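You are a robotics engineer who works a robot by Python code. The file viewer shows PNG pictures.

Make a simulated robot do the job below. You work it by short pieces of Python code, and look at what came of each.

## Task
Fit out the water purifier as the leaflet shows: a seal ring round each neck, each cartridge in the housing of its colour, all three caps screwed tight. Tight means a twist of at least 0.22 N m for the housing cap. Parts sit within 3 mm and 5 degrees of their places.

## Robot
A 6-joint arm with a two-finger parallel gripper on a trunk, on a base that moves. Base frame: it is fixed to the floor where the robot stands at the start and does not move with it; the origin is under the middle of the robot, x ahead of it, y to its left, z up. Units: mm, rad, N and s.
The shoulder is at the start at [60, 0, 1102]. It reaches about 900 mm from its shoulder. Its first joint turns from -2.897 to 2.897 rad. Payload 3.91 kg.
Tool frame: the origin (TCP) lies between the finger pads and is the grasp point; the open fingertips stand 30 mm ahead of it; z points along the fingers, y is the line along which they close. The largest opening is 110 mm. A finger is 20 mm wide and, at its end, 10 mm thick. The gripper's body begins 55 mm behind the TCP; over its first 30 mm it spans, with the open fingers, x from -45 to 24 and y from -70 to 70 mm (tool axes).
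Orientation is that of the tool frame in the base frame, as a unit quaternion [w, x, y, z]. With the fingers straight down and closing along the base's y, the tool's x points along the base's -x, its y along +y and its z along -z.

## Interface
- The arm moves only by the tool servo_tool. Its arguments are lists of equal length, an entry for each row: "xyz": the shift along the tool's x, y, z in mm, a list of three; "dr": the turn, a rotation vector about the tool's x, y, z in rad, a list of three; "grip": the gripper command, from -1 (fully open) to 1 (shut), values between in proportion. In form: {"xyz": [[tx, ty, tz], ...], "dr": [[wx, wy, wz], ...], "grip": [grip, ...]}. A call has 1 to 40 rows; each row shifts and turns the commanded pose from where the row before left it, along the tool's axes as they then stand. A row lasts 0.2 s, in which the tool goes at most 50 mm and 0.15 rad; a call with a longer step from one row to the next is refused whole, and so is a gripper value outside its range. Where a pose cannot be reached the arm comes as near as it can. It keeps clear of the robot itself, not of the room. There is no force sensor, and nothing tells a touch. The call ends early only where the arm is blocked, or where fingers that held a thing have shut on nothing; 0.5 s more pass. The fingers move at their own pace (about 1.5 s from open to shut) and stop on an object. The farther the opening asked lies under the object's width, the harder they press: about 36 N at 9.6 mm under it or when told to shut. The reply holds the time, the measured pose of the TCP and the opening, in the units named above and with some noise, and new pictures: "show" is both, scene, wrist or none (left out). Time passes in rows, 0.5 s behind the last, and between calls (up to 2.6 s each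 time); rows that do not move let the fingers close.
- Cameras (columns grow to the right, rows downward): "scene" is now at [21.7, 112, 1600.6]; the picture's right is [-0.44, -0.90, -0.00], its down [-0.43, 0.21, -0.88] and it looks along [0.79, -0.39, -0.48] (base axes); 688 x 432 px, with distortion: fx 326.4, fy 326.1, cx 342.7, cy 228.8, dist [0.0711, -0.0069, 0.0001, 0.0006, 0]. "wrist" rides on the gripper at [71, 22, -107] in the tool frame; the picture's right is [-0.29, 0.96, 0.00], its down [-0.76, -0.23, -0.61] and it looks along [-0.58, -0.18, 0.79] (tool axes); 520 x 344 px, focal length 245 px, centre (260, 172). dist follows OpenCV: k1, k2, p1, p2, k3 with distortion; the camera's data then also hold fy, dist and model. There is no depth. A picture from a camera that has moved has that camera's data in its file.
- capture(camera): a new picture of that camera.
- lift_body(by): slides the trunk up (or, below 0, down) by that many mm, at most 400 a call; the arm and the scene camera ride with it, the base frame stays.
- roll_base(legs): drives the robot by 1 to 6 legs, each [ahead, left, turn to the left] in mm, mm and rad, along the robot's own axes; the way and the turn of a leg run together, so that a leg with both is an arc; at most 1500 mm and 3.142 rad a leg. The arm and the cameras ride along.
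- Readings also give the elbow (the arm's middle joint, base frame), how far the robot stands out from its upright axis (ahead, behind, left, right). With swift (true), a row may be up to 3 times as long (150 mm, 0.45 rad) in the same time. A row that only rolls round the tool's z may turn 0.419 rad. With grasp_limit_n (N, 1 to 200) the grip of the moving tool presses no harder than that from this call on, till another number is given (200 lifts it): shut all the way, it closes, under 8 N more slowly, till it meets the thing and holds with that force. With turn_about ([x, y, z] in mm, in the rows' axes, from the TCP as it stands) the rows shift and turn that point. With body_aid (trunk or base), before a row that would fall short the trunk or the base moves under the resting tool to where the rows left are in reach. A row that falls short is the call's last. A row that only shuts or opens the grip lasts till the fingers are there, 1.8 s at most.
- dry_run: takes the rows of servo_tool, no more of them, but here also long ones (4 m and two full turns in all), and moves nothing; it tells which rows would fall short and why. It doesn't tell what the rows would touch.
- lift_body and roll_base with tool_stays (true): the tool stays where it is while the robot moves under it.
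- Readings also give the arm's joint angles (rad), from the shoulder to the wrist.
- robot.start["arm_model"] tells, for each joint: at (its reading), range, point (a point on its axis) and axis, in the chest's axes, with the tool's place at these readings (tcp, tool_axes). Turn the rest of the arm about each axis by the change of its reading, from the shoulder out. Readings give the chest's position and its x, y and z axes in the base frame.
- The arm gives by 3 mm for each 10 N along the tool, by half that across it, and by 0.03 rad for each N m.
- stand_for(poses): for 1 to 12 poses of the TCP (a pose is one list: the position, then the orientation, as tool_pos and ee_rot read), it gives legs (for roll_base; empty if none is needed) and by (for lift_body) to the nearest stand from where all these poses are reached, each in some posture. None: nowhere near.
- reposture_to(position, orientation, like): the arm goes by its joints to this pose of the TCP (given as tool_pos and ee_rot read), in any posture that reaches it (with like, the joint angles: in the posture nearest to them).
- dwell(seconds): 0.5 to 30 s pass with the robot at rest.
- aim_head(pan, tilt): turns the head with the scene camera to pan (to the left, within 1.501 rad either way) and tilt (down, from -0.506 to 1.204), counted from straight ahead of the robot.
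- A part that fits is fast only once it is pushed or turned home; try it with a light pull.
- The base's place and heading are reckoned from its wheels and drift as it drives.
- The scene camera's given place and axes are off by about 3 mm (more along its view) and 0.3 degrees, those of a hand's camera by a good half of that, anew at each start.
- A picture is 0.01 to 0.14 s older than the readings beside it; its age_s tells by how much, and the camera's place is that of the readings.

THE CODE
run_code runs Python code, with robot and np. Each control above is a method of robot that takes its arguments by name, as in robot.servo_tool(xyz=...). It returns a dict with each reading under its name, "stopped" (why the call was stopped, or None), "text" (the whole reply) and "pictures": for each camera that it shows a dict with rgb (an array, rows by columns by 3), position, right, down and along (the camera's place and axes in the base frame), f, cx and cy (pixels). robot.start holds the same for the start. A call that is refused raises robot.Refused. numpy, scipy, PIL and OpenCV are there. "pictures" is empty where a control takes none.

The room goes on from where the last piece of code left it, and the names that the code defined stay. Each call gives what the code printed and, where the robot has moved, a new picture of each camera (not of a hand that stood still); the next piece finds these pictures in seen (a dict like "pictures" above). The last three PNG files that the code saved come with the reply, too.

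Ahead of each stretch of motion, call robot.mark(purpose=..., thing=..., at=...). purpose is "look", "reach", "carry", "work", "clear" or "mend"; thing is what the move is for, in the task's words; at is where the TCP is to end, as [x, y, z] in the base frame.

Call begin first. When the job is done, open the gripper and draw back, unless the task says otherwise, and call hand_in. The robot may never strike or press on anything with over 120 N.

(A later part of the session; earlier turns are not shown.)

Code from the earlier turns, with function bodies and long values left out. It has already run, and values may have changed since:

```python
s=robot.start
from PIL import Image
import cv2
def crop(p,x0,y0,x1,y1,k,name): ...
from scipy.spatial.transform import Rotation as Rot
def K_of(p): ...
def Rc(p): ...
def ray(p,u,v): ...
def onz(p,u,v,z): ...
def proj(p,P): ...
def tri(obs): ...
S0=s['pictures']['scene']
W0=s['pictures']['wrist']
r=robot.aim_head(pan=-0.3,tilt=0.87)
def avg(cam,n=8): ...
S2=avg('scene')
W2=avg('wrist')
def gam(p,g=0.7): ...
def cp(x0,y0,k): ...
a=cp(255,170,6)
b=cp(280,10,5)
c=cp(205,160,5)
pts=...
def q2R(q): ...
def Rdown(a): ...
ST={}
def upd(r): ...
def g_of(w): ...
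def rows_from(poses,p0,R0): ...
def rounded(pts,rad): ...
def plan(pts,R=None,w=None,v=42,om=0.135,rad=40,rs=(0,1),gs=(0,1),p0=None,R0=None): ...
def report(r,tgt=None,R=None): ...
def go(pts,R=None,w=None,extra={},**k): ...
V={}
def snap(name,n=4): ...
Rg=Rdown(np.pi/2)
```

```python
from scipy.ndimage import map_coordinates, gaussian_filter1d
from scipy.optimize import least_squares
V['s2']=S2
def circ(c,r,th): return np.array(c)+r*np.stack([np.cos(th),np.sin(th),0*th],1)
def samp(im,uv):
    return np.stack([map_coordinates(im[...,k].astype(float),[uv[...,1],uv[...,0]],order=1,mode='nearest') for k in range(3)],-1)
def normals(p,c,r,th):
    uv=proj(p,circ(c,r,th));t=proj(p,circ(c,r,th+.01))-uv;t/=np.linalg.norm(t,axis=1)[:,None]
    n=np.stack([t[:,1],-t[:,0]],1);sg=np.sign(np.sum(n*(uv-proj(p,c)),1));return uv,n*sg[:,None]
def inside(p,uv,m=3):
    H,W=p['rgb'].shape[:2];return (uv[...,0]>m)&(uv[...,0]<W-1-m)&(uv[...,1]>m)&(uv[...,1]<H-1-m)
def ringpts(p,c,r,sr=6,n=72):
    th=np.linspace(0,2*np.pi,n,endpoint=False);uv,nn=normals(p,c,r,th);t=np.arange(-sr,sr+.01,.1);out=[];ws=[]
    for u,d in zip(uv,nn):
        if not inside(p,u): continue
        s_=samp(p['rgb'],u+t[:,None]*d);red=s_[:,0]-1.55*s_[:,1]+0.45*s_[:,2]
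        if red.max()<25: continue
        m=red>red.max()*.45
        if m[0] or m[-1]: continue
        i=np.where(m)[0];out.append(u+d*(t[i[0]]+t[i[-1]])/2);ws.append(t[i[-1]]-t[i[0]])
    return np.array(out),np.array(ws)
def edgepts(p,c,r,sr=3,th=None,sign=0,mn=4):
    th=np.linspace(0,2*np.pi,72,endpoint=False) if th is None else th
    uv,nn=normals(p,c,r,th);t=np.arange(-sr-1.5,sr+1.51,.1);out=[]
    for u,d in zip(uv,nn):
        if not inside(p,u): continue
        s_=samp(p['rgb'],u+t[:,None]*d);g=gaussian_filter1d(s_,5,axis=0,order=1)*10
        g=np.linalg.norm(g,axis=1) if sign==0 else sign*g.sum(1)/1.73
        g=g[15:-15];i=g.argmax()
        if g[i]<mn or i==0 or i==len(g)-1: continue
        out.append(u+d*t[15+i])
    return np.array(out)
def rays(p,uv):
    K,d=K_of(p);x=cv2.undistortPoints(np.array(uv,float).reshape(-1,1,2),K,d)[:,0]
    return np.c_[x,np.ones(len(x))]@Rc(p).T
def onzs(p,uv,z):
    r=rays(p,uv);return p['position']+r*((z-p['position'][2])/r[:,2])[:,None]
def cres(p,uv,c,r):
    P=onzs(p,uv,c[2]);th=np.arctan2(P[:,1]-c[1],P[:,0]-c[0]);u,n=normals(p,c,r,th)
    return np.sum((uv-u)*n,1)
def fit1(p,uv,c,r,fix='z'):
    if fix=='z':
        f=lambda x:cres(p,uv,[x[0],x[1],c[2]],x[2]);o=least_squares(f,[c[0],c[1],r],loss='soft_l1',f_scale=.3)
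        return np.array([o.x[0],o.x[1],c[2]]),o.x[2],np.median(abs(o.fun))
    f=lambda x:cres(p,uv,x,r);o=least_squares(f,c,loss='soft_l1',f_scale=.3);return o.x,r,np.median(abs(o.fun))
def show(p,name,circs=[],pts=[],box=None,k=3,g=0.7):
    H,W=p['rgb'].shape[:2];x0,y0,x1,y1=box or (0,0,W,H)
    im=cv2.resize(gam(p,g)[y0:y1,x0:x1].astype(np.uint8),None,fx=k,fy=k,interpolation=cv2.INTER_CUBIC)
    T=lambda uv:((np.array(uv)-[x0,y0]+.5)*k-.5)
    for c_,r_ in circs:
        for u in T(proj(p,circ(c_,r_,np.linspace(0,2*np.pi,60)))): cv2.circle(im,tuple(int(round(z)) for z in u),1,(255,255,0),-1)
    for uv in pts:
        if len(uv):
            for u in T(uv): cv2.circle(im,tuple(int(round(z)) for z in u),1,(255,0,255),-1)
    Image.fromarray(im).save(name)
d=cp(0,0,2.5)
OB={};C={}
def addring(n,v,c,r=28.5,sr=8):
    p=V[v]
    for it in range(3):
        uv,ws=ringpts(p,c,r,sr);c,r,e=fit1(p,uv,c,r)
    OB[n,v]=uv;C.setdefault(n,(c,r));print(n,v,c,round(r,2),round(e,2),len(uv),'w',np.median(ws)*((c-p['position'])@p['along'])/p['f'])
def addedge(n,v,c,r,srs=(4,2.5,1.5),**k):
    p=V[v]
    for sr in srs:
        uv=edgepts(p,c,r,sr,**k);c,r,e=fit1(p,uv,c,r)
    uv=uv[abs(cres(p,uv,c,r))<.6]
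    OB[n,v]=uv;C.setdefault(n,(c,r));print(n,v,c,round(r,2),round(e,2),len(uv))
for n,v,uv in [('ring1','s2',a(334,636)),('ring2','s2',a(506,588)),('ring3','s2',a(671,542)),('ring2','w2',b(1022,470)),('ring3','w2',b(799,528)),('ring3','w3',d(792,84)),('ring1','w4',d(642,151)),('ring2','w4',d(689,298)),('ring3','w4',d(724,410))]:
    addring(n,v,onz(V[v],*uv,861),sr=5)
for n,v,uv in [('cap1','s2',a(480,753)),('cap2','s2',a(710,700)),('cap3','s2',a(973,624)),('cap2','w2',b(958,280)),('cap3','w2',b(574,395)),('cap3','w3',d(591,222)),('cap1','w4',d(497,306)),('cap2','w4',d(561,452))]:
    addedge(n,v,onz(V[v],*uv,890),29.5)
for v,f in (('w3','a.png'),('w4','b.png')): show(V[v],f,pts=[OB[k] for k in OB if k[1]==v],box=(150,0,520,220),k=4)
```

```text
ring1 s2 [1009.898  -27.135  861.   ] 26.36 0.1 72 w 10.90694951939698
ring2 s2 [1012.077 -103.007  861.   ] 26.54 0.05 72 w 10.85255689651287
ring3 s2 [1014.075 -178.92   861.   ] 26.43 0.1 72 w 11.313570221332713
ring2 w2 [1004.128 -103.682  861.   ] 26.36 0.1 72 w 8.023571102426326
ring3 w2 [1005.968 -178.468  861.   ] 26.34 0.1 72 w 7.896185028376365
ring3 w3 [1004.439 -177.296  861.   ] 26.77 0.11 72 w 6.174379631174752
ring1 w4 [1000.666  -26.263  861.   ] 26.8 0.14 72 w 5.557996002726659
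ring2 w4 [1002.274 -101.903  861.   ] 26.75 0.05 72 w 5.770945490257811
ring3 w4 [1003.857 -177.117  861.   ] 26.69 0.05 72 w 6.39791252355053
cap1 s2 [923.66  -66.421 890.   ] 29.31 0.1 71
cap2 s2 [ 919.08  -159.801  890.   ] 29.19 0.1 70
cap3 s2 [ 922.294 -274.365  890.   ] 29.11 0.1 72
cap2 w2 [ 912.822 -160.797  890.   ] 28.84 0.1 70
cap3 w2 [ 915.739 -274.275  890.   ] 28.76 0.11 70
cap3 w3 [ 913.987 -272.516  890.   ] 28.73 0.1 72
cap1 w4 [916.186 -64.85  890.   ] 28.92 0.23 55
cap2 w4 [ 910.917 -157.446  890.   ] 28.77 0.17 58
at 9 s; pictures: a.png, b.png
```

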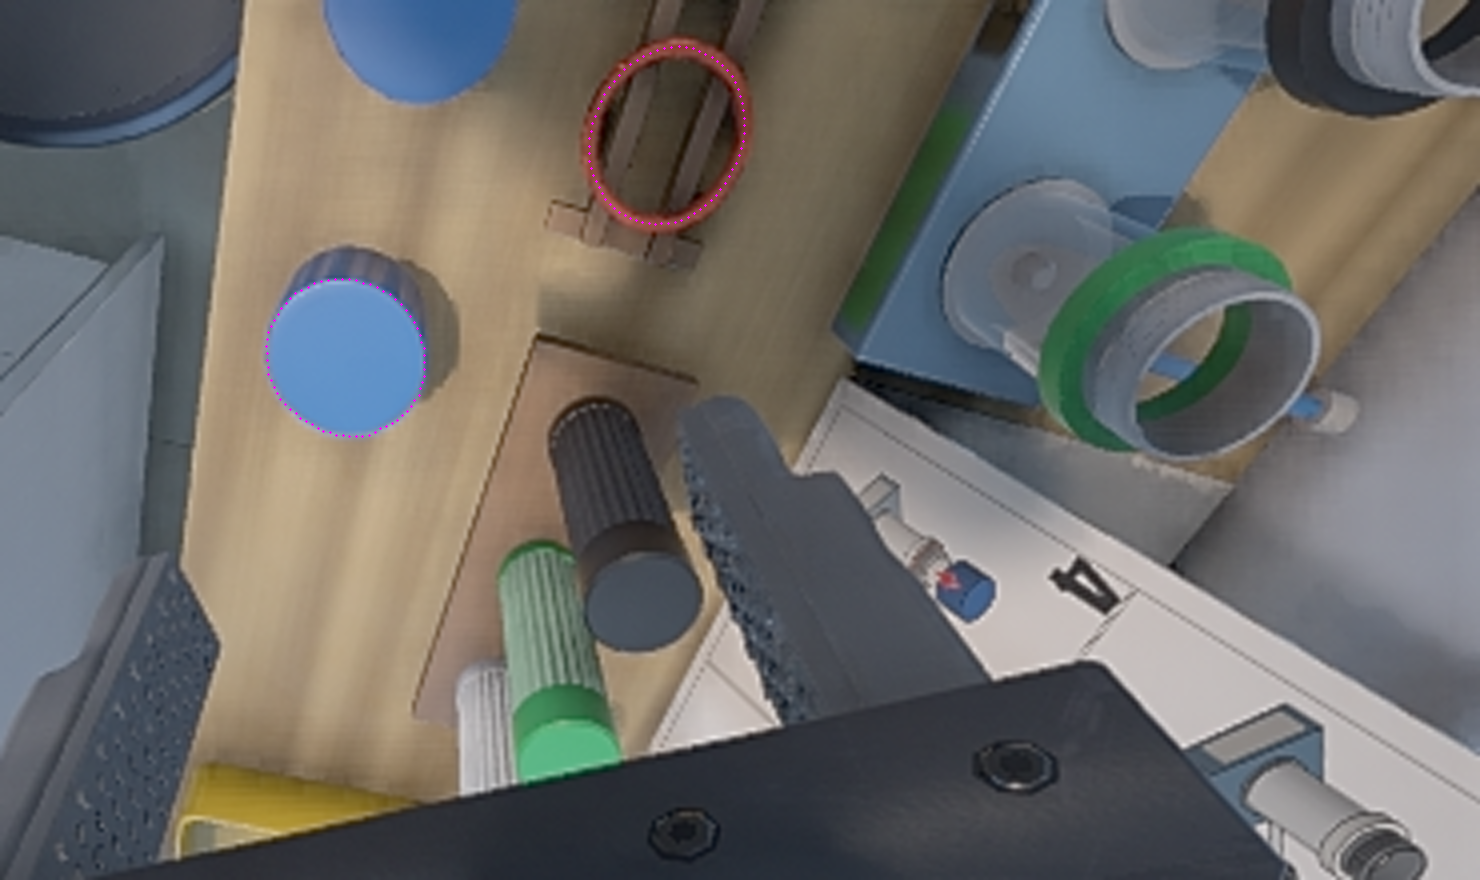

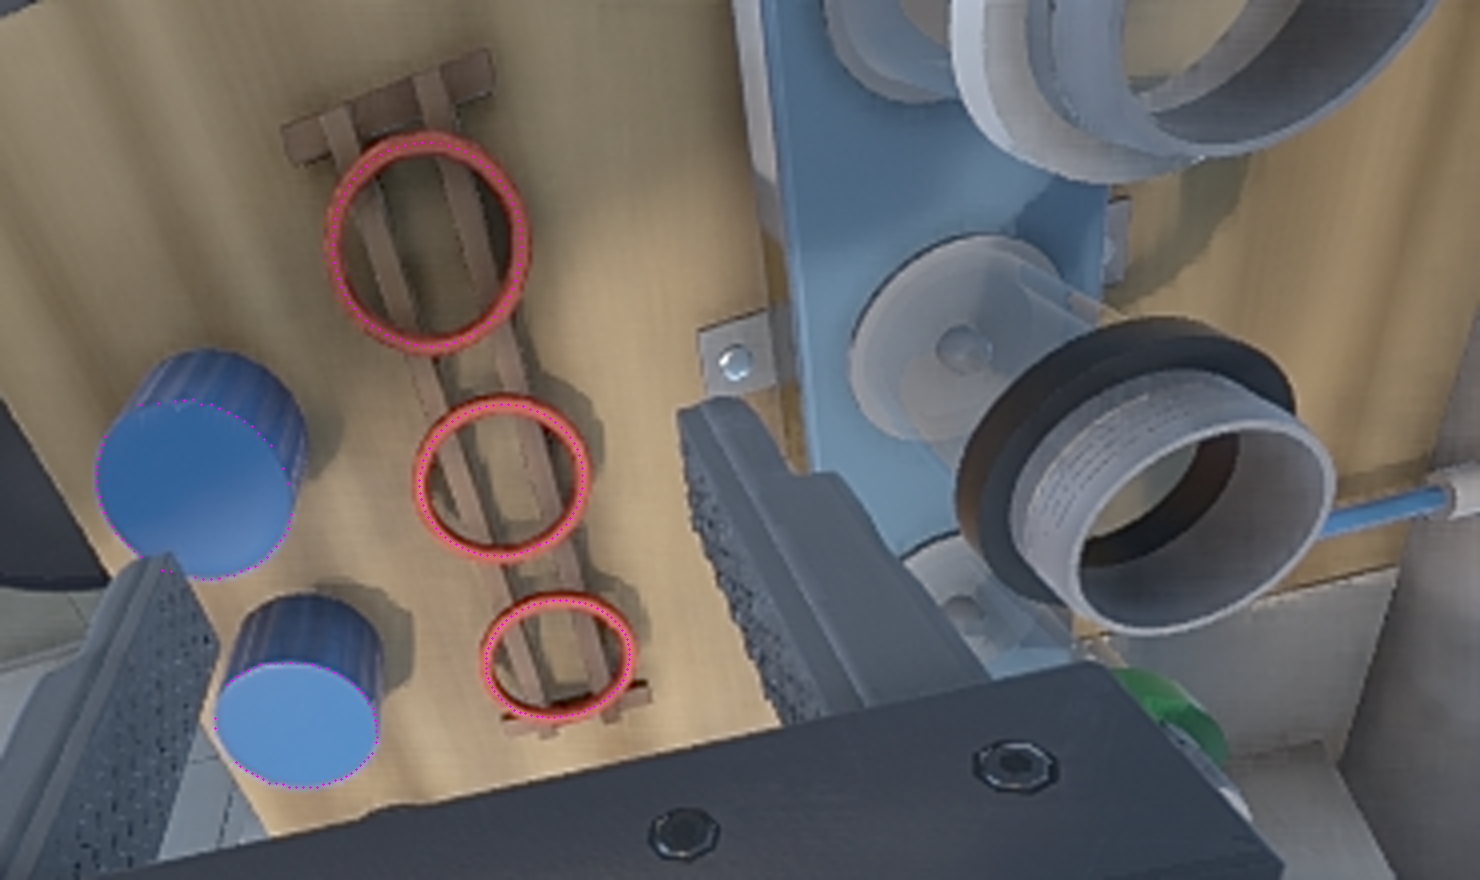

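```python
e4=cp(150,0,4)
def fromclicks(v,cl,z):
    P=onzs(V[v],cl,z);A=np.c_[2*P[:,:2],np.ones(len(P))];x=np.linalg.lstsq(A,(P[:,:2]**2).sum(1),rcond=None)[0]
    return np.array([x[0],x[1],z]),np.sqrt(x[2]+x[0]**2+x[1]**2)
c_,r_=fromclicks('w4',[e4(*u) for u in [(1080,565),(1240,433),(1322,490),(1160,624),(1130,475),(1270,575)]],990);print(c_,r_)
addedge('in2','w4',c_,r_,srs=(1.5,1.2))
addedge('out2','w4',c_,r_+2,srs=(1.2,1.2),th=np.radians(np.arange(-115,40,4.)))
c_,r_=fromclicks('w3',[e4(*u) for u in [(1137,405),(1260,299),(1312,340),(1190,455),(1180,330),(1275,410)]],990);print(c_,r_)
addedge('in3','w3',c_,r_,srs=(1.5,1.2))
addedge('black','w3',onz(V['w3'],*e4(643,601),982),16,srs=(3,2,1.5))
for n,uv in [('black',a(933,269)),('green',a(1090,229)),('white',a(1241,192))]:
    addedge(n,'s2',onz(S2,*uv,982),16,srs=(2,1.5))
for n,uv in [('in1',a(168,213)),('in2',a(382,164)),('in3',a(587,117))]:
    addedge(n+'s','s2',onz(S2,*uv,990),20,srs=(1.5,1.2))
# collar tops
c_,r_=fromclicks('w4',[e4(*u) for u in [(975,530),(1010,420),(1100,352),(1190,335),(1270,365),(1020,590)]],968);print('collar',c_,r_)
c_,r_=fromclicks('w4',[e4(*u) for u in [(1012,515),(1050,430),(1110,385),(1180,370),(1230,380)]],968);print('neckfoot',c_,r_)
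def corr(p,x):
    q=dict(p);M=Rc(p);q['position']=p['position']+M@x[:3];M=M@Rot.from_rotvec(x[3:]).as_matrix()
    q['right'],q['down'],q['along']=M.T;return q
CAL={'w':np.zeros(6),'s':np.zeros(6)};DV={}
def grp(n): return n.rstrip('123') if n not in('black','green','white') else 'cart'
def BA(names,verbose=True):
    keys=[k for k in OB if k[0] in names];vs=sorted({k[1] for k in keys});gs=sorted({grp(n) for n in names})
    x0=np.r_[CAL['w'],CAL['s'],np.concatenate([DV.get(v,np.zeros(6)) for v in vs]),np.concatenate([C[n][0] for n in names]),[np.mean([C[n][1] for n in names if grp(n)==g]) for g in gs]]
    i1=12+6*len(vs);i2=i1+3*len(names)
    sig=np.r_[[1.5,1.5,2.5],[.003]*3,[3,3,5],[.005]*3,np.tile([.5,.5,.4,.0012,.0012,.0012],len(vs))]
    def f(x):
        ps={v:corr(V[v],(x[:6] if v[0]=='w' else x[6:12])+x[12+6*i:18+6*i]) for i,v in enumerate(vs)}
        out=[x[:i1]/sig]
        for n,v in keys:
            j=names.index(n);uv=OB[n,v][::3]
            out.append(cres(ps[v],uv,x[i1+3*j:i1+3*j+3],x[i2+gs.index(grp(n))])/.5)
        return np.concatenate(out)
    o=least_squares(f,x0,x_scale=np.r_[sig,np.ones(len(x0)-i1)],max_nfev=6);x=o.x
    sd=np.sqrt(np.diag(np.linalg.pinv(o.jac.T@o.jac,rcond=1e-14)))
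    CAL['w']=x[:6];CAL['s']=x[6:12]
    for i,v in enumerate(vs): DV[v]=x[12+6*i:18+6*i]
    for j,n in enumerate(names):
        C[n]=(x[i1+3*j:i1+3*j+3],x[i2+gs.index(grp(n))]);print(n,C[n][0].round(1),round(C[n][1],2),sd[i1+3*j:i1+3*j+3].round(1))
    print('wrist',x[:3],x[3:6]*1000,'sd',sd[:3],sd[3:6]*1000,'scene',x[6:9],x[9:12]*1000,'rms',np.sqrt(np.mean(o.fun[i1:]**2))*.5)
    if verbose:
        for v in vs: print(v,DV[v][:3],DV[v][3:]*1000)
def cv_(v): return corr(V[v],CAL[v[0]]+DV.get(v,np.zeros(6)))
BA(['ring1','ring2','ring3','cap1','cap2','cap3','black'])
for v,f in (('w3','a.png'),('w4','b.png')): show(V[v],f,pts=[OB[k] for k in OB if k[1]==v],box=(150,0,520,220),k=4)
# finger model overlay
p=cv_('w4');fp=[]
for sy in (-1,1):
    for x_ in (-10,10):
        for z_ in (30,20,10,0,-10,-20):
            for y_ in (40,50): fp.append(p['tp']+p['tR']@[x_,sy*y_,z_])
show(p,'c.png',pts=[proj(p,fp)],box=(110,80,420,240),k=5)
```

```text
[1137.05   -89.581  990.   ] 20.82863311439892
in2 w4 [1137.303  -89.92   990.   ] 21.25 0.11 72
out2 w4 [1137.124  -88.41   990.   ] 22.61 0.23 29
[1139.101 -178.234  990.   ] 20.918124403542297
in3 w3 [1139.495 -178.386  990.   ] 21.04 0.11 64
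black w3 [1021.921 -289.872  982.   ] 19.22 0.12 59
black s2 [1032.764 -291.184  982.   ] 19.34 0.1 62
green s2 [1033.911 -360.954  982.   ] 19.04 0.08 60
white s2 [1034.667 -431.357  982.   ] 19.34 0.17 72
in1s s2 [1145.855    3.415  990.   ] 20.72 0.1 72
in2s s2 [1148.309  -88.021  990.   ] 20.13 0.1 61
in3s s2 [1150.089 -179.707  990.   ] 19.65 0.15 62
collar [1134.894  -87.356  968.   ] 29.667400788562425
neckfoot [1136.596  -88.462  968.   ] 23.256931958305334
ring1 [1003.   -26.4  865.1] 26.47 [1.  1.3 2.3]
ring2 [1004.7 -101.5  865. ] 26.47 [0.9 1.1 2.4]
ring3 [1006.4 -176.3  865.1] 26.47 [0.8 0.9 2.3]
cap1 [918.6 -65.4 891.9] 28.78 [1.1 1.2 2.2]
cap2 [ 913.8 -157.8  892.4] 28.78 [1.  1.  2.2]
cap3 [ 916.7 -271.5  892.2] 28.78 [0.9 0.9 2.2]
black [1022.3 -286.   988.5] 18.89 [1.2 1.2 2.7]
wrist [ 1.247 -0.166 -1.404] [-3.194  3.311  0.817] sd [1.09  1.306 1.853] [2.178 1.884 2.175] scene [0.379 1.375 1.018] [-2.928  0.251  1.537] rms 0.18387502077632012
s2 [0.011 0.038 0.007] [-0.169  0.014  0.089]
w2 [-0.037  0.041 -0.101] [-0.388  0.243  0.524]
w3 [ 0.153 -0.146 -0.009] [ 0.089  0.21  -0.017]
w4 [0.023 0.086 0.073] [-0.212  0.077 -0.376]
at 9 s; pictures: a.png, b.png, c.png
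```

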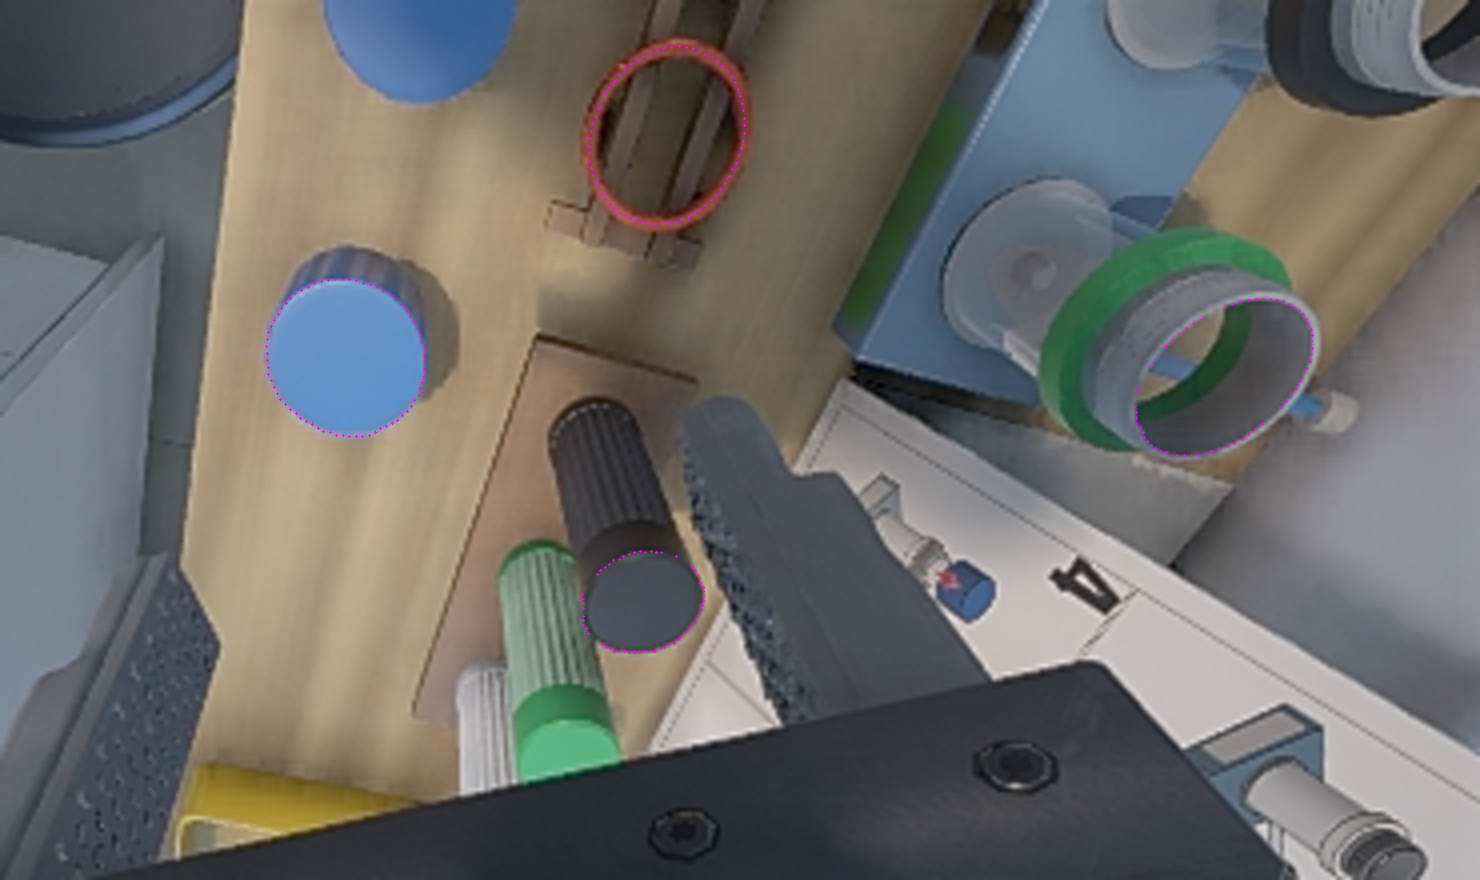

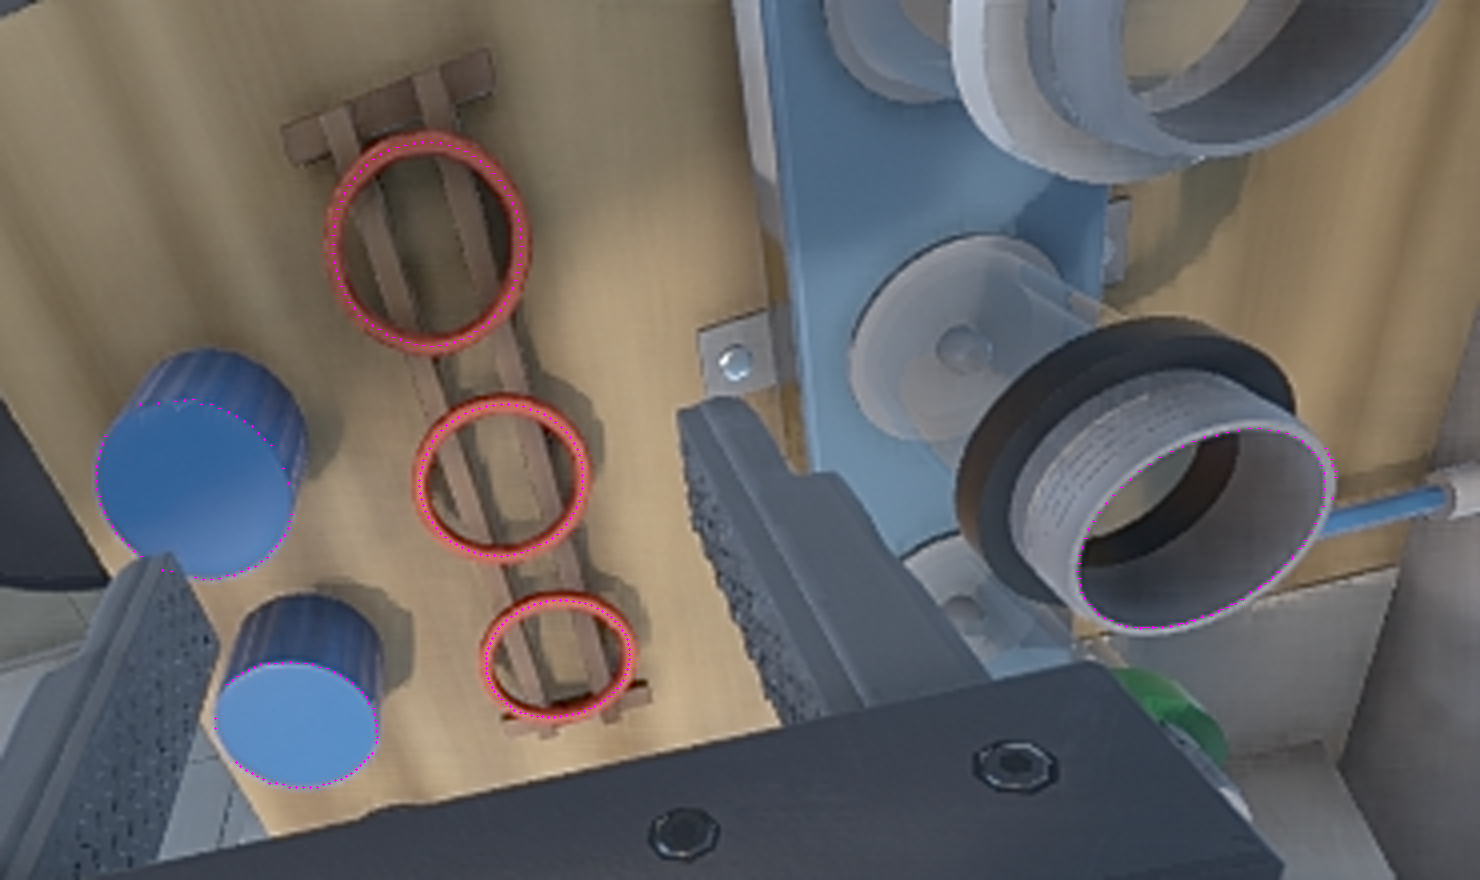

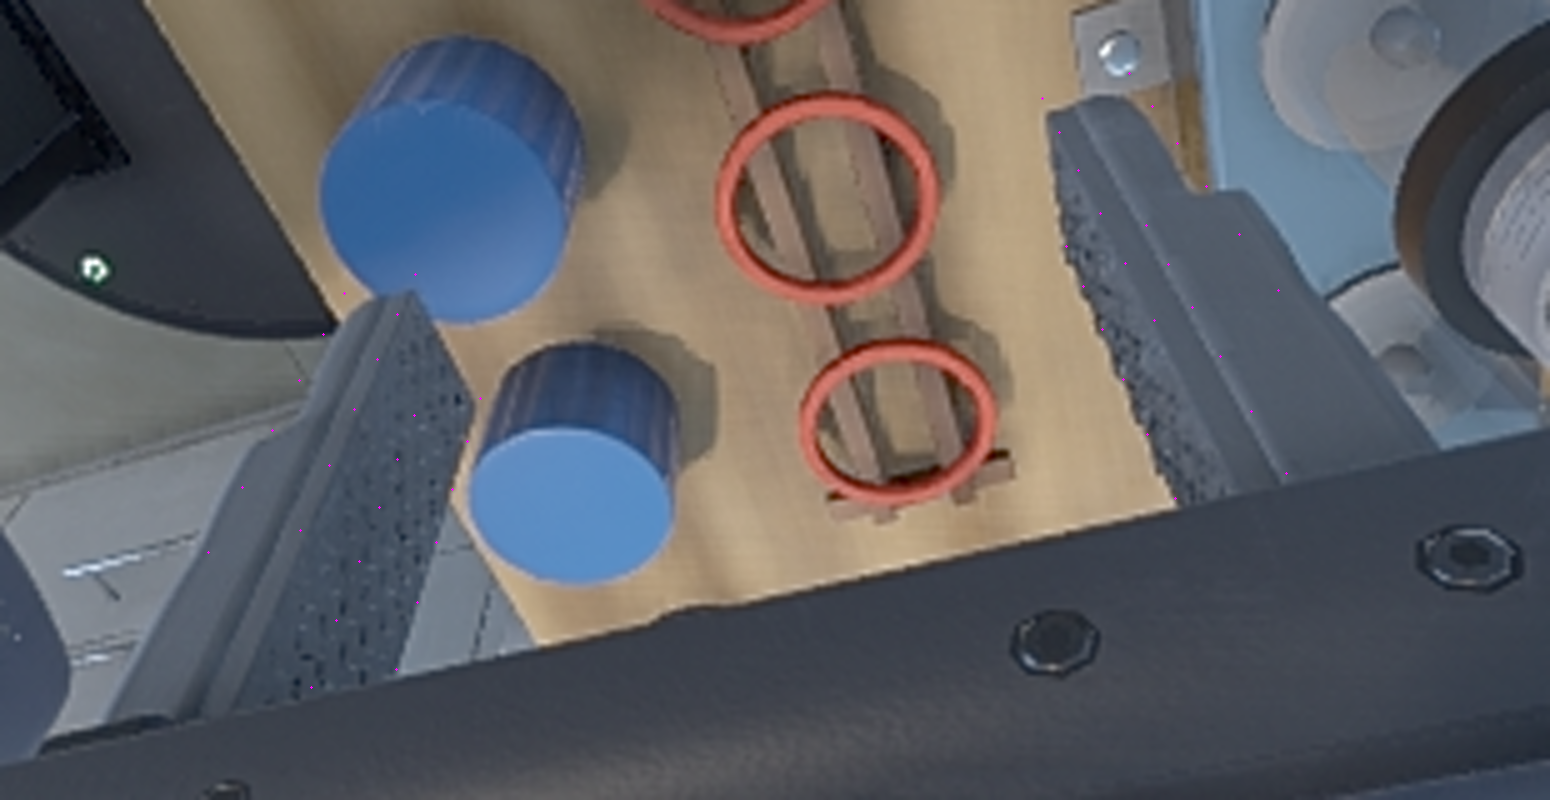

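```python
e5=cp(110,80,5)
def intool(p,uv,ax,val):
    o=p['tR'].T@(p['position']-p['tp']);d_=p['tR'].T@ray(p,*uv);return o+d_*(val-o[ax])/d_[ax]
for uv,y_ in [((415,292),-40),((474,408),-40),((1046,114),40)]: print(intool(cv_('w4'),e5(*uv),1,y_))
for uv in [(1110,96),(1190,195),(1245,190),(1435,445)]: print(intool(cv_('w4'),e5(*uv),0,9))
go([[1003,-26.4,925]],Rg,w=74)
snap('w5')
for n in ('ring1','ring2'):
    try: addring(n,'w5',C[n][0],26.5,sr=9)
    except Exception as ex: print(n,ex)
show(V['w5'],'a.png',pts=[OB[k] for k in OB if k[1]=='w5'],box=(0,0,520,260),k=3)
```

```text
[  8.714 -40.     27.464]
[ -9.387 -40.     26.678]
[ 8.534 40.    28.562]
[ 9.    47.178 27.58 ]
[ 9.    48.647  0.797]
[ 9.    53.264 -0.942]
[  9.     53.339 -41.337]
t 10.6 p [1001.5  -26.2  922.8] err [-1.5  0.2 -2.2] rerr [-0.     0.003 -0.003] w 74.0 q [-0.188  0.682  0.     1.751  0.005  0.71   1.765] chest [549.2, -105.3, 1103.1] stop None
w5 cam in tool [  71.362   21.488 -109.562] [-0.579 -0.177  0.796]
ring1 w5 [1000.456  -24.335  865.137] 26.41 0.1 72 w 5.354397740363406
ring2 w5 [1001.998  -99.153  865.029] 26.45 0.09 45 w 5.3075320955457475
at 11 s; pictures: scene, wrist, a.png
```

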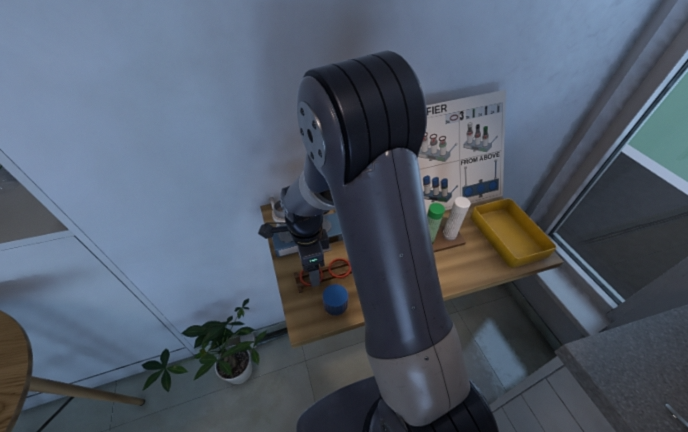

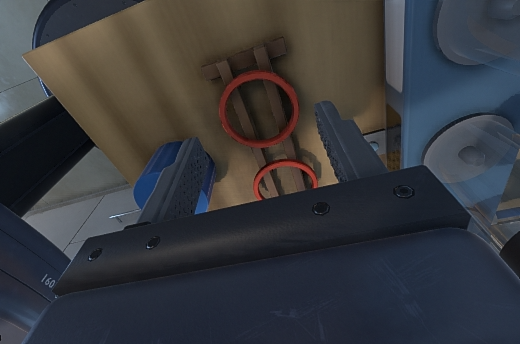

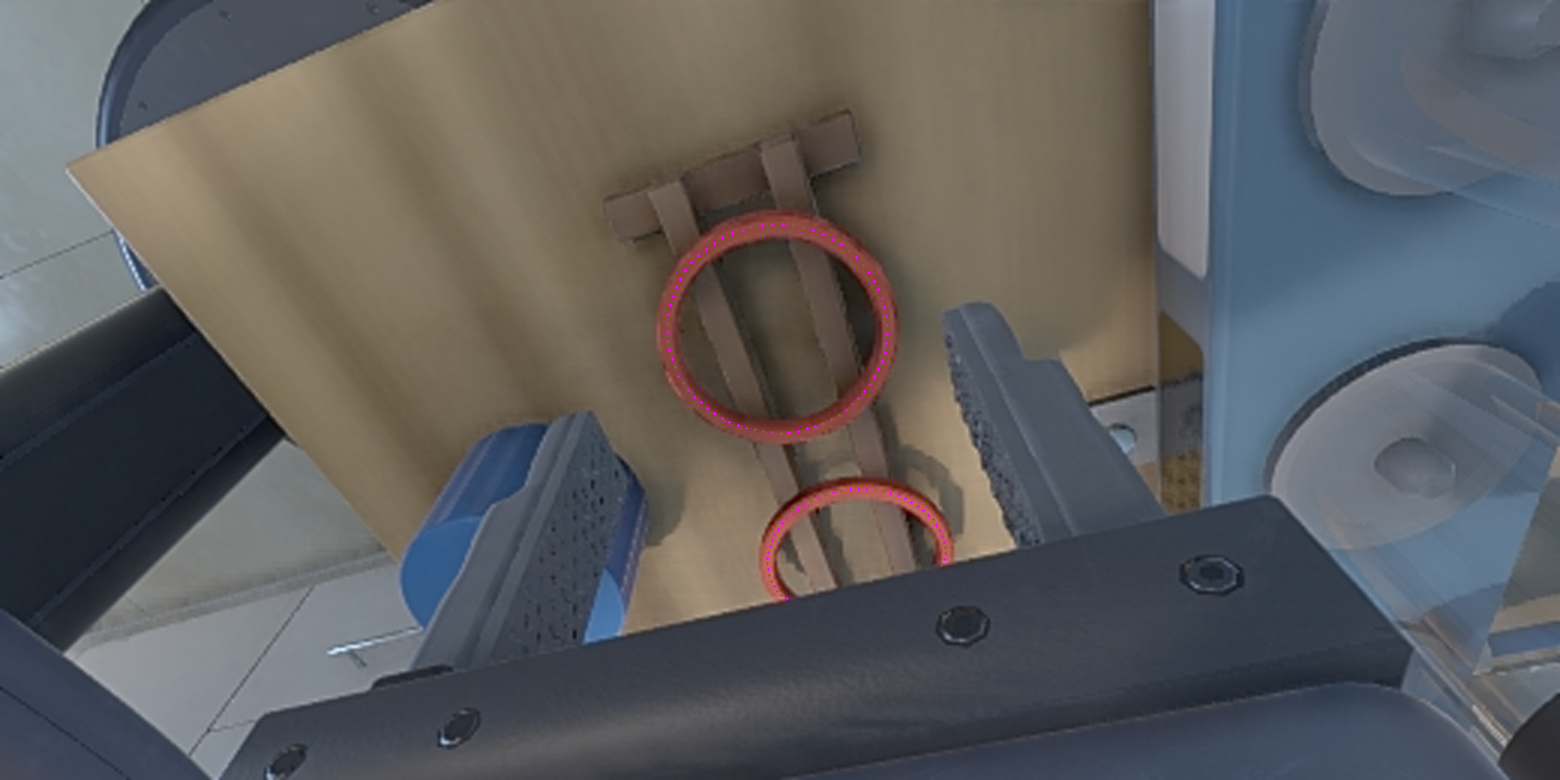

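```python
HE=[(np.array(s['tool_pos']),q2R(s['ee_rot']),W0['position'],Rc(W0))]+[(V[v]['tp'],V[v]['tR'],V[v]['position'],Rc(V[v])) for v in ('w2','w3','w4','w5')]
def he():
    Rct=Rot.from_matrix([h[1].T@h[3] for h in HE]).mean().as_matrix()
    t=np.mean([(h[3]@Rct.T).T@(h[2]-h[0]) for h in HE],0);return Rct,t
RCT,TCT=he();print(RCT.T,TCT)
def toolof(p):
    R=Rot.from_matrix(Rc(p)@RCT.T).as_matrix();return p['position']-R@TCT,R
for v in ('w2','w3','w4','w5'):
    V[v]['tp'],V[v]['tR']=toolof(V[v]);print(v,V[v]['tp'],Rot.from_matrix(V[v]['tR']@Rg.T).as_rotvec(),V[v]['tR'][:,2]*1000)
def upd(r):
    p=robot.capture(camera='wrist')['pictures']['wrist']
    HE.append((np.array(r['tool_pos'],float),q2R(r['ee_rot']),p['position'],Rc(p)))
    ST['p'],ST['R']=toolof(p);ST['w']=r['gripper_width'];ST['q']=np.array(r['joint angles']);ST['r']=r
ST['p'],ST['R']=toolof(V['w5'])
def snap(name,n=4):
    p=avg('wrist',n);p['tp'],p['tR']=toolof(p);p['w']=ST['w'];p['q']=ST['q'].copy();V[name]=p;return p
def report(r,tgt=None,R=None):
    e=Rot.from_matrix(ST['R']@R.T).as_rotvec()*1000
    print('t',r['time'],'p',ST['p'].round(1),'read',r['tool_pos'],'err',(ST['p']-tgt).round(1),'rerr(mrad)',e.round(1),'w',ST['w'],'q',ST['q'],'chest z',r['chest position'][2],'stop',r['stopped'])
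BA(['ring1','ring2','ring3','cap1','cap2','cap3','black'])
e3=cp(0,0,3)
print('shelf corner',tri([(cv_('w5'),*e3(67,168)),(cv_('w4'),*d(263,63))]))
print('foot',tri([(cv_('w5'),*e3(851,110)),(cv_('w4'),*d(680,32))]))
print('rail',tri([(cv_('w5'),*e3(794,138)),(cv_('w4'),*d(650,45))]))
```

```text
[[-0.291  0.957  0.001]
 [-0.761 -0.23  -0.607]
 [-0.58  -0.177  0.795]] [  71.104   21.15  -107.902]
w2 [ 795.584 -466.979 1183.803] [0.001 0.    1.58 ] [  -1.115    0.776 -999.999]
w3 [ 935.454 -215.948 1139.31 ] [-0.004  0.001  0.569] [   0.265   -4.286 -999.991]
w4 [1004.403  -32.727 1049.685] [ 0.002  0.002 -0.001] [  -2.332    2.3   -999.995]
w5 [1001.879  -25.847  924.389] [ 0.001  0.003 -0.002] [  -3.071    1.063 -999.995]
ring1 [1003.1  -25.8  865.2] 26.49 [0.9 1.1 2. ]
ring2 [1004.8 -101.   865. ] 26.49 [0.8 0.9 2.1]
ring3 [1006.5 -175.7  864.9] 26.49 [0.8 0.8 2.1]
cap1 [918.7 -64.9 891.9] 28.76 [1.  1.1 2. ]
cap2 [ 913.9 -157.2  892.2] 28.76 [0.9 0.9 2. ]
cap3 [ 916.9 -270.9  892. ] 28.76 [0.8 0.8 2. ]
black [1022.5 -285.5  988.2] 18.86 [1.2 1.2 2.6]
wrist [ 1.701  0.076 -0.963] [-1.67   3.447  0.588] sd [1.062 1.274 1.804] [2.002 1.832 2.068] scene [0.275 1.311 1.361] [-3.179 -0.238  1.827] rms 0.1843754722622998
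s2 [0.008 0.036 0.009] [-0.183 -0.014  0.105]
w2 [-0.007  0.15  -0.108] [-0.681  0.435  0.792]
w3 [ 0.066 -0.322 -0.086] [ 0.533  0.071 -0.145]
w4 [-0.353 -0.11  -0.258] [ 0.126 -0.469 -0.605]
w5 [0.483 0.29  0.428] [-0.246  0.514  0.051]
shelf corner (array([853.321,  54.955, 846.044]), [array([0.2, 0.3]), array([-0.1, -0.2])])
foot (array([1032.513,   11.976,  838.254]), [array([-0.3,  0.2]), array([ 0.2, -0.1])])
rail (array([1018.592,   11.905,  847.758]), [array([-0.1,  0. ]), array([ 0.1, -0. ])])
at 11 s; pictures: none, as the robot has not moved
```

```python
def grip(w=None,lim=None,n=1):
    g=1. if w is None else g_of(w);k={} if lim is None else dict(grasp_limit_n=lim)
    r=robot.servo_tool(xyz=[[0,0,0]]*n,dr=[[0,0,0]]*n,grip=[g]*n,**k);upd(r);ST['g']=g;report(r,ST['cp'],ST['cR']);return r
def ring_in_tool(v,z0=24,r=26.5):
    p=cv_(v);q=dict(p);q['position']=p['tR'].T@(p['position']-p['tp']);M=p['tR'].T@Rc(p);q['right'],q['down'],q['along']=M.T
    c=np.array([0,0,z0*1.])
    for it in range(3):
        uv,ws=ringpts(q,c,r,12);uv=uv[ws>.75*np.median(ws)];c,_,e=fit1(q,uv,c,r,fix='r')
    def f(x):
        T=Rot.from_rotvec([x[3],x[4],0]).as_matrix();q2=dict(q);q2['position']=T.T@(q['position']-x[:3]);q2['right'],q2['down'],q2['along']=(T.T@M).T
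        return cres(q2,uv,np.zeros(3),r)
    o=least_squares(f,np.r_[c,0,0],loss='soft_l1',f_scale=.3)
    print('ring in tool',c,round(e,2),len(uv),'with tilt',o.x[:3],np.degrees(o.x[3:]));return c,uv
go([[1003.3,-25.8,889]],Rg,v=25)
grip(lim=14)
snap('w6');ct,uv=ring_in_tool('w6')
show(V['w6'],'a.png',pts=[uv],box=(100,40,420,240),k=4)
```

```text
t 11.6 p [1004.5  -26.5  890.4] read [1003.6, -25.9, 887.9] err [ 1.2 -0.7  1.4] rerr(mrad) [-3.9 -1.6  5.1] w 74.0 q [-0.19   0.768  0.     1.751  0.     0.621  1.765] chest z 1103.1 stop None
t 13.0 p [1004.9  -27.5  889. ] read [1003.9, -26.2, 888.1] err [ 1.6 -1.7 -0. ] rerr(mrad) [-5.2  3.9  4.6] w 57.2 q [-0.19   0.77   0.     1.747 -0.003  0.628  1.768] chest z 1103.2 stop None
ring in tool [ 0.892 -0.635 24.836] 0.2 72 with tilt [ 0.71  -0.788 25.336] [-1.363 -1.135]
at 13 s; pictures: scene, wrist, a.png
```

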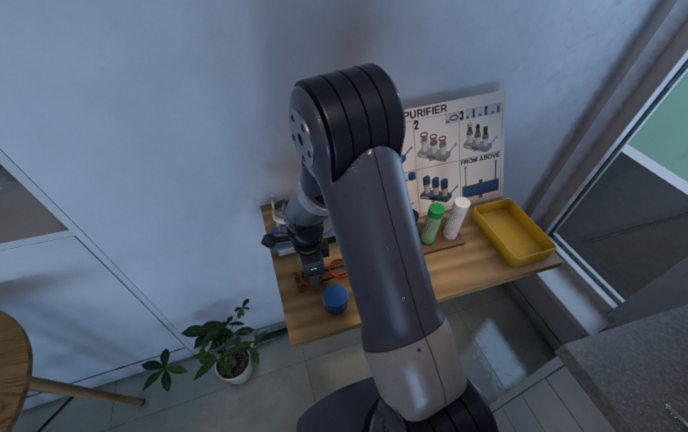

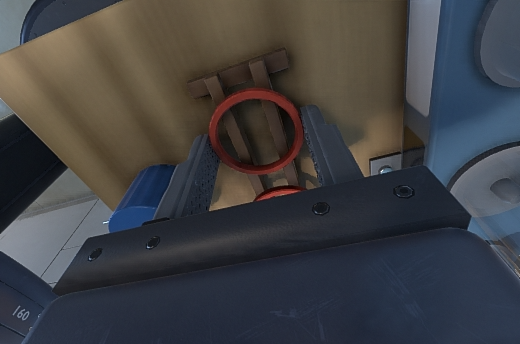

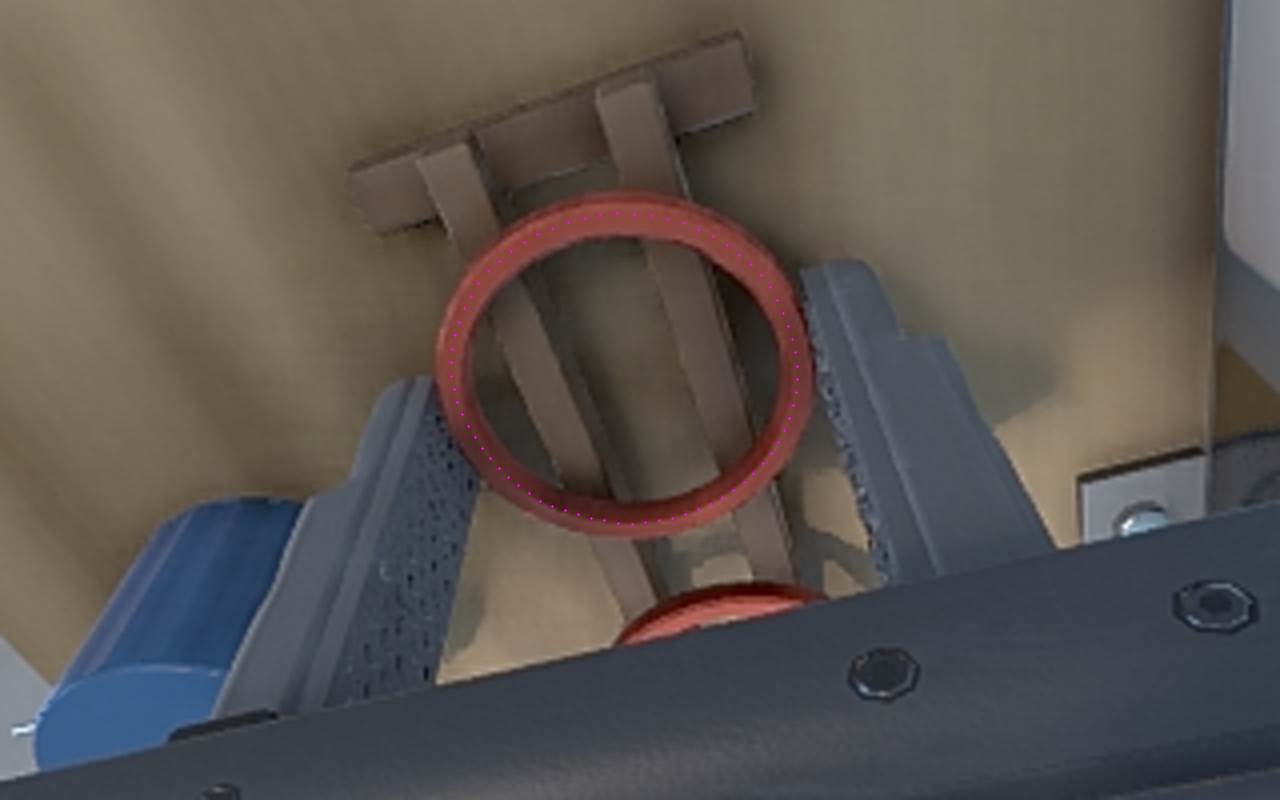

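```python
AM=s['arm_model']
def FK(q):
    T=np.eye(4)
    for i in range(7):
        ax=np.array(AM['axis'][i]);
        if not ax.any(): continue
        R=Rot.from_rotvec(ax/np.linalg.norm(ax)*(q[i]-AM['at'][i])).as_matrix();pt=np.array(AM['point'][i])
        A=np.eye(4);A[:3,:3]=R;A[:3,3]=pt-R@pt;T=T@A
    return T[:3,:3]@AM['tcp']+T[:3,3],T[:3,:3]@np.array(AM['tool_axes']).T
RCH=Rot.from_rotvec([0.0003,0,0.0085]).as_matrix()
for v in ('w2','w3','w4','w5','w6'):
    p_,R_=FK(V[v]['q']);print(v,V[v]['tp']-RCH@p_,Rot.from_matrix(V[v]['tR']@(RCH@R_).T).as_rotvec()*1000)
print(ST['r']['text'])
print(seen['wrist']['position'],V['w6']['position'],seen['scene']['position'],S2['position'],seen['scene']['along'],S2['along'])
def refit(n,v,fix='z',z=None,r=None):
    c,r0=C[n];c=c.copy()
    if z is not None: c[2]=z
    return fit1(cv_(v),OB[n,v],c,r or r0,fix)
for z in (990,995,1000):
    print(z,[ (n,)+tuple(np.round(x,1) for x in refit(n,v,z=z)[:2]) for n,v in [('in2','w4'),('in2s','s2'),('in3','w3'),('in3s','s2'),('in1s','s2')]])
```

```text
w2 [ 547.433 -107.293 1100.878] [1.199 1.389 1.161]
w3 [ 548.122 -107.274 1101.587] [-2.593 -1.299  0.627]
w4 [ 548.714 -107.858 1101.148] [-2.211  3.08   0.824]
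w5 [ 548.053 -105.706 1102.387] [-1.793  1.037 -0.46 ]
w6 [ 549.47  -107.403 1101.71 ] [-2.747  0.877  0.901]
time: 13.0
tool_pos: [1003.9, -26.2, 888.1]
ee_rot: [0.001, 0.705, 0.709, -0.002]
gripper_width: 57.2
joint angles: [-0.19, 0.77, 0.0, 1.747, -0.003, 0.628, 1.768]
elbow: [835.5, -60.0, 1385.5]
joints allow a turn about the tool's z of: [1.222, -4.712]
trunk travel left (down, up): [-542.0, 48.0]
robot x, y, heading: [547.5, -103.3, 0.005]
stands out: [513.0, 296.0, 296.0, 296.0]
chest position: [549.0, -105.4, 1103.2]
chest axes: [[1.0, 0.0085, -0.0007], [-0.0085, 1.0, -0.0006], [0.0007, 0.0006, 1.0]]
head pan, tilt: [-0.302, 0.869]
[1026.1   44.3  996.4] [1026.1   44.3  996.4] [ 561.1   24.3 1568.8] [ 560.1   22.9 1568.9] [ 0.618 -0.187 -0.764] [ 0.619 -0.186 -0.763]
990 [('in2', array([1140.3,  -90.8,  990. ]), np.float64(21.5)), ('in2s', array([1142.2,  -86.9,  990. ]), np.float64(20.1)), ('in3', array([1143.1, -177. ,  990. ]), np.float64(21.2)), ('in3s', array([1143.6, -177.8,  990. ]), np.float64(19.6)), ('in1s', array([1140.4,    3.9,  990. ]), np.float64(20.6))]
995 [('in2', array([1137.,  -87.,  995.]), np.float64(20.8)), ('in2s', array([1137.2,  -85.9,  995. ]), np.float64(19.9)), ('in3', array([1138.7, -176.3,  995. ]), np.float64(20.8)), ('in3s', array([1138.5, -176.1,  995. ]), np.float64(19.4)), ('in1s', array([1135.3,    4.1,  995. ]), np.float64(20.4))]
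1000 [('in2', array([1133.6,  -83.2, 1000. ]), np.float64(20.2)), ('in2s', array([1132.1,  -85. , 1000. ]), np.float64(19.7)), ('in3', array([1134.3, -175.6, 1000. ]), np.float64(20.4)), ('in3s', array([1133.5, -174.4, 1000. ]), np.float64(19.3)), ('in1s', array([1130.3,    4.2, 1000. ]), np.float64(20.2))]
at 13 s; pictures: none, as the robot has not moved
```

```python
H={1:np.array([1135.3,3,995.]),2:np.array([1137,-87,995.]),3:np.array([1138.7,-176.7,995.])}
robot.mark(purpose="carry",thing="seal ring to the white housing's neck",at=[1136,2,1003])
go([[1010,-25,1065],[1136,2,1065],[1136,2,1032]],Rg,rad=70)
snap('w7');ct,uv=ring_in_tool('w7')
show(cv_('w7'),'a.png',circs=[(H[1],20.8)],pts=[uv],box=(170,50,350,220),k=6)
```

```text
t 15.4 p [1134.7    1.2 1033.1] read [1134.3, 2.4, 1032.7] err [-1.3 -0.8  1.1] rerr(mrad) [ 1.5 -1.4  4.6] w 57.2 q [-0.192  0.77   0.     1.159  0.005  1.208  1.765] chest z 1103.1 stop None
ring in tool [ 0.855 -0.603 25.174] 0.2 72 with tilt [ 0.66  -0.766 25.613] [-1.238 -1.308]
at 15 s; pictures: scene, wrist, a.png
```

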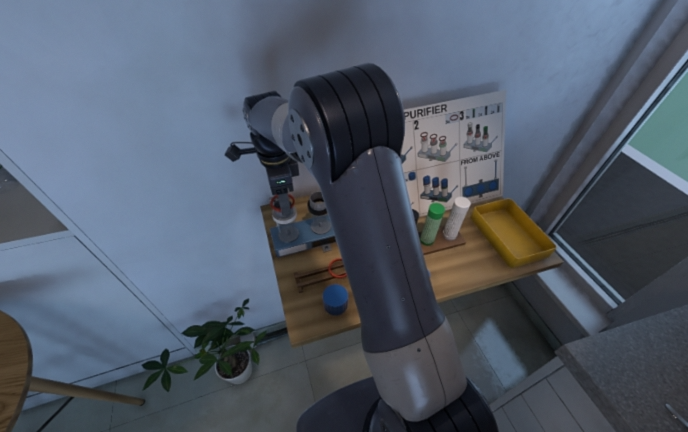

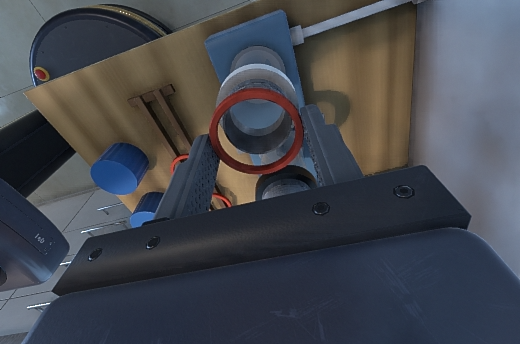

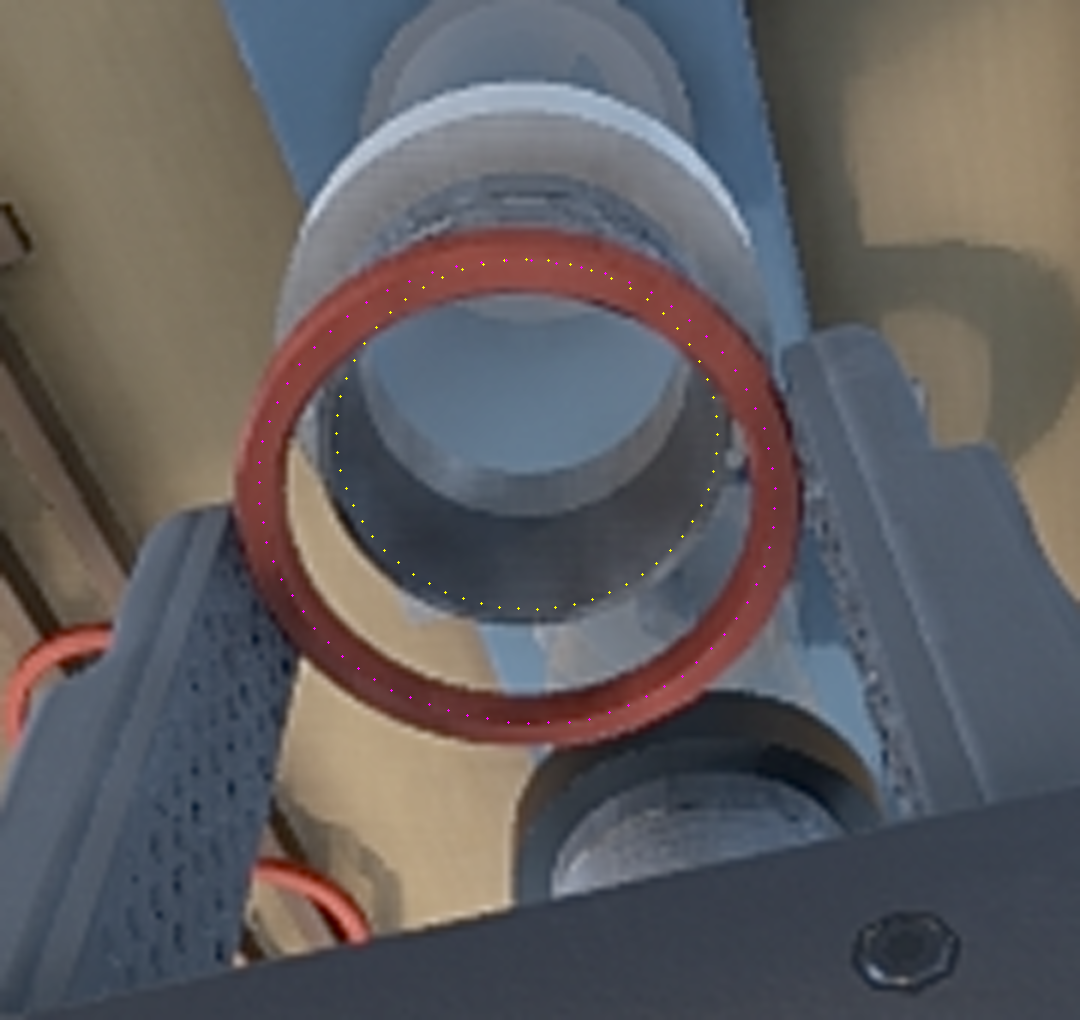

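```python
p=cv_('w7')
ringc=p['tp']+p['tR']@ct;print('ring',ringc)
A=lambda a_,b_,st=3.:np.radians(np.arange(a_,b_,st))
def fe(p,c,r,th,srs=(2,1.2),fix='z',**k):
    c=np.array(c,float)
    uv=edgepts(p,c,r,srs[0],th,**k)
    return uv
# find z of coaxial circles
e6=cp(170,50,6)
for nm,cl in dict(colltop=[(530,112),(400,147),(660,152),(330,215),(730,228)],collbot=[(530,81),(400,118),(660,122)],foot=[(530,174),(420,208),(640,216)],rim=[(535,622),(400,583),(317,440),(650,581),(728,470)]).items():
    uv=np.array([e6(*u) for u in cl])
    o=least_squares(lambda x:cres(p,uv,[H[1][0],H[1][1],x[0]],x[1]),[970,28]);print(nm,o.x,o.fun)
uvo=edgepts(p,H[1],22.6,1.5,A(-195,-10),sign=1)
print('outer',fit1(p,uvo,H[1],22.6),len(uvo))
uvi=edgepts(p,H[1],20.8,1.5,A(-195,-10),sign=1,mn=2)
print('inner',fit1(p,uvi,H[1],20.8),len(uvi))
p4=cv_('w4');u4=edgepts(p4,H[2],22.6,1.5,A(-110,20));print('w4 outer r',np.median(np.linalg.norm(onzs(p4,u4,995)[:,:2]-H[2][:2],axis=1)))
show(p,'a.png',pts=[uvo,uvi],box=(200,50,320,180),k=8,g=.5)
```

```text
ring [1134.154    2.053 1007.888]
colltop [969.532  28.424] [-0.061  0.106 -0.026  0.159 -0.181]
collbot [960.06  29.38] [ 0.001  0.025 -0.025]
foot [968.123  21.245] [-0.013  0.248 -0.237]
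rim [994.71   22.698] [ 0.197  0.293  0.349 -0.463 -0.371]
outer (array([1134.68 ,    2.649,  995.   ]), np.float64(22.610929161413154), np.float64(0.09329838577953245)) 50
inner (array([1135.118,    2.694,  995.   ]), np.float64(20.922667985283915), np.float64(0.4236301175635856)) 36
w4 outer r 22.599999999999707
at 15 s; pictures: a.png
```

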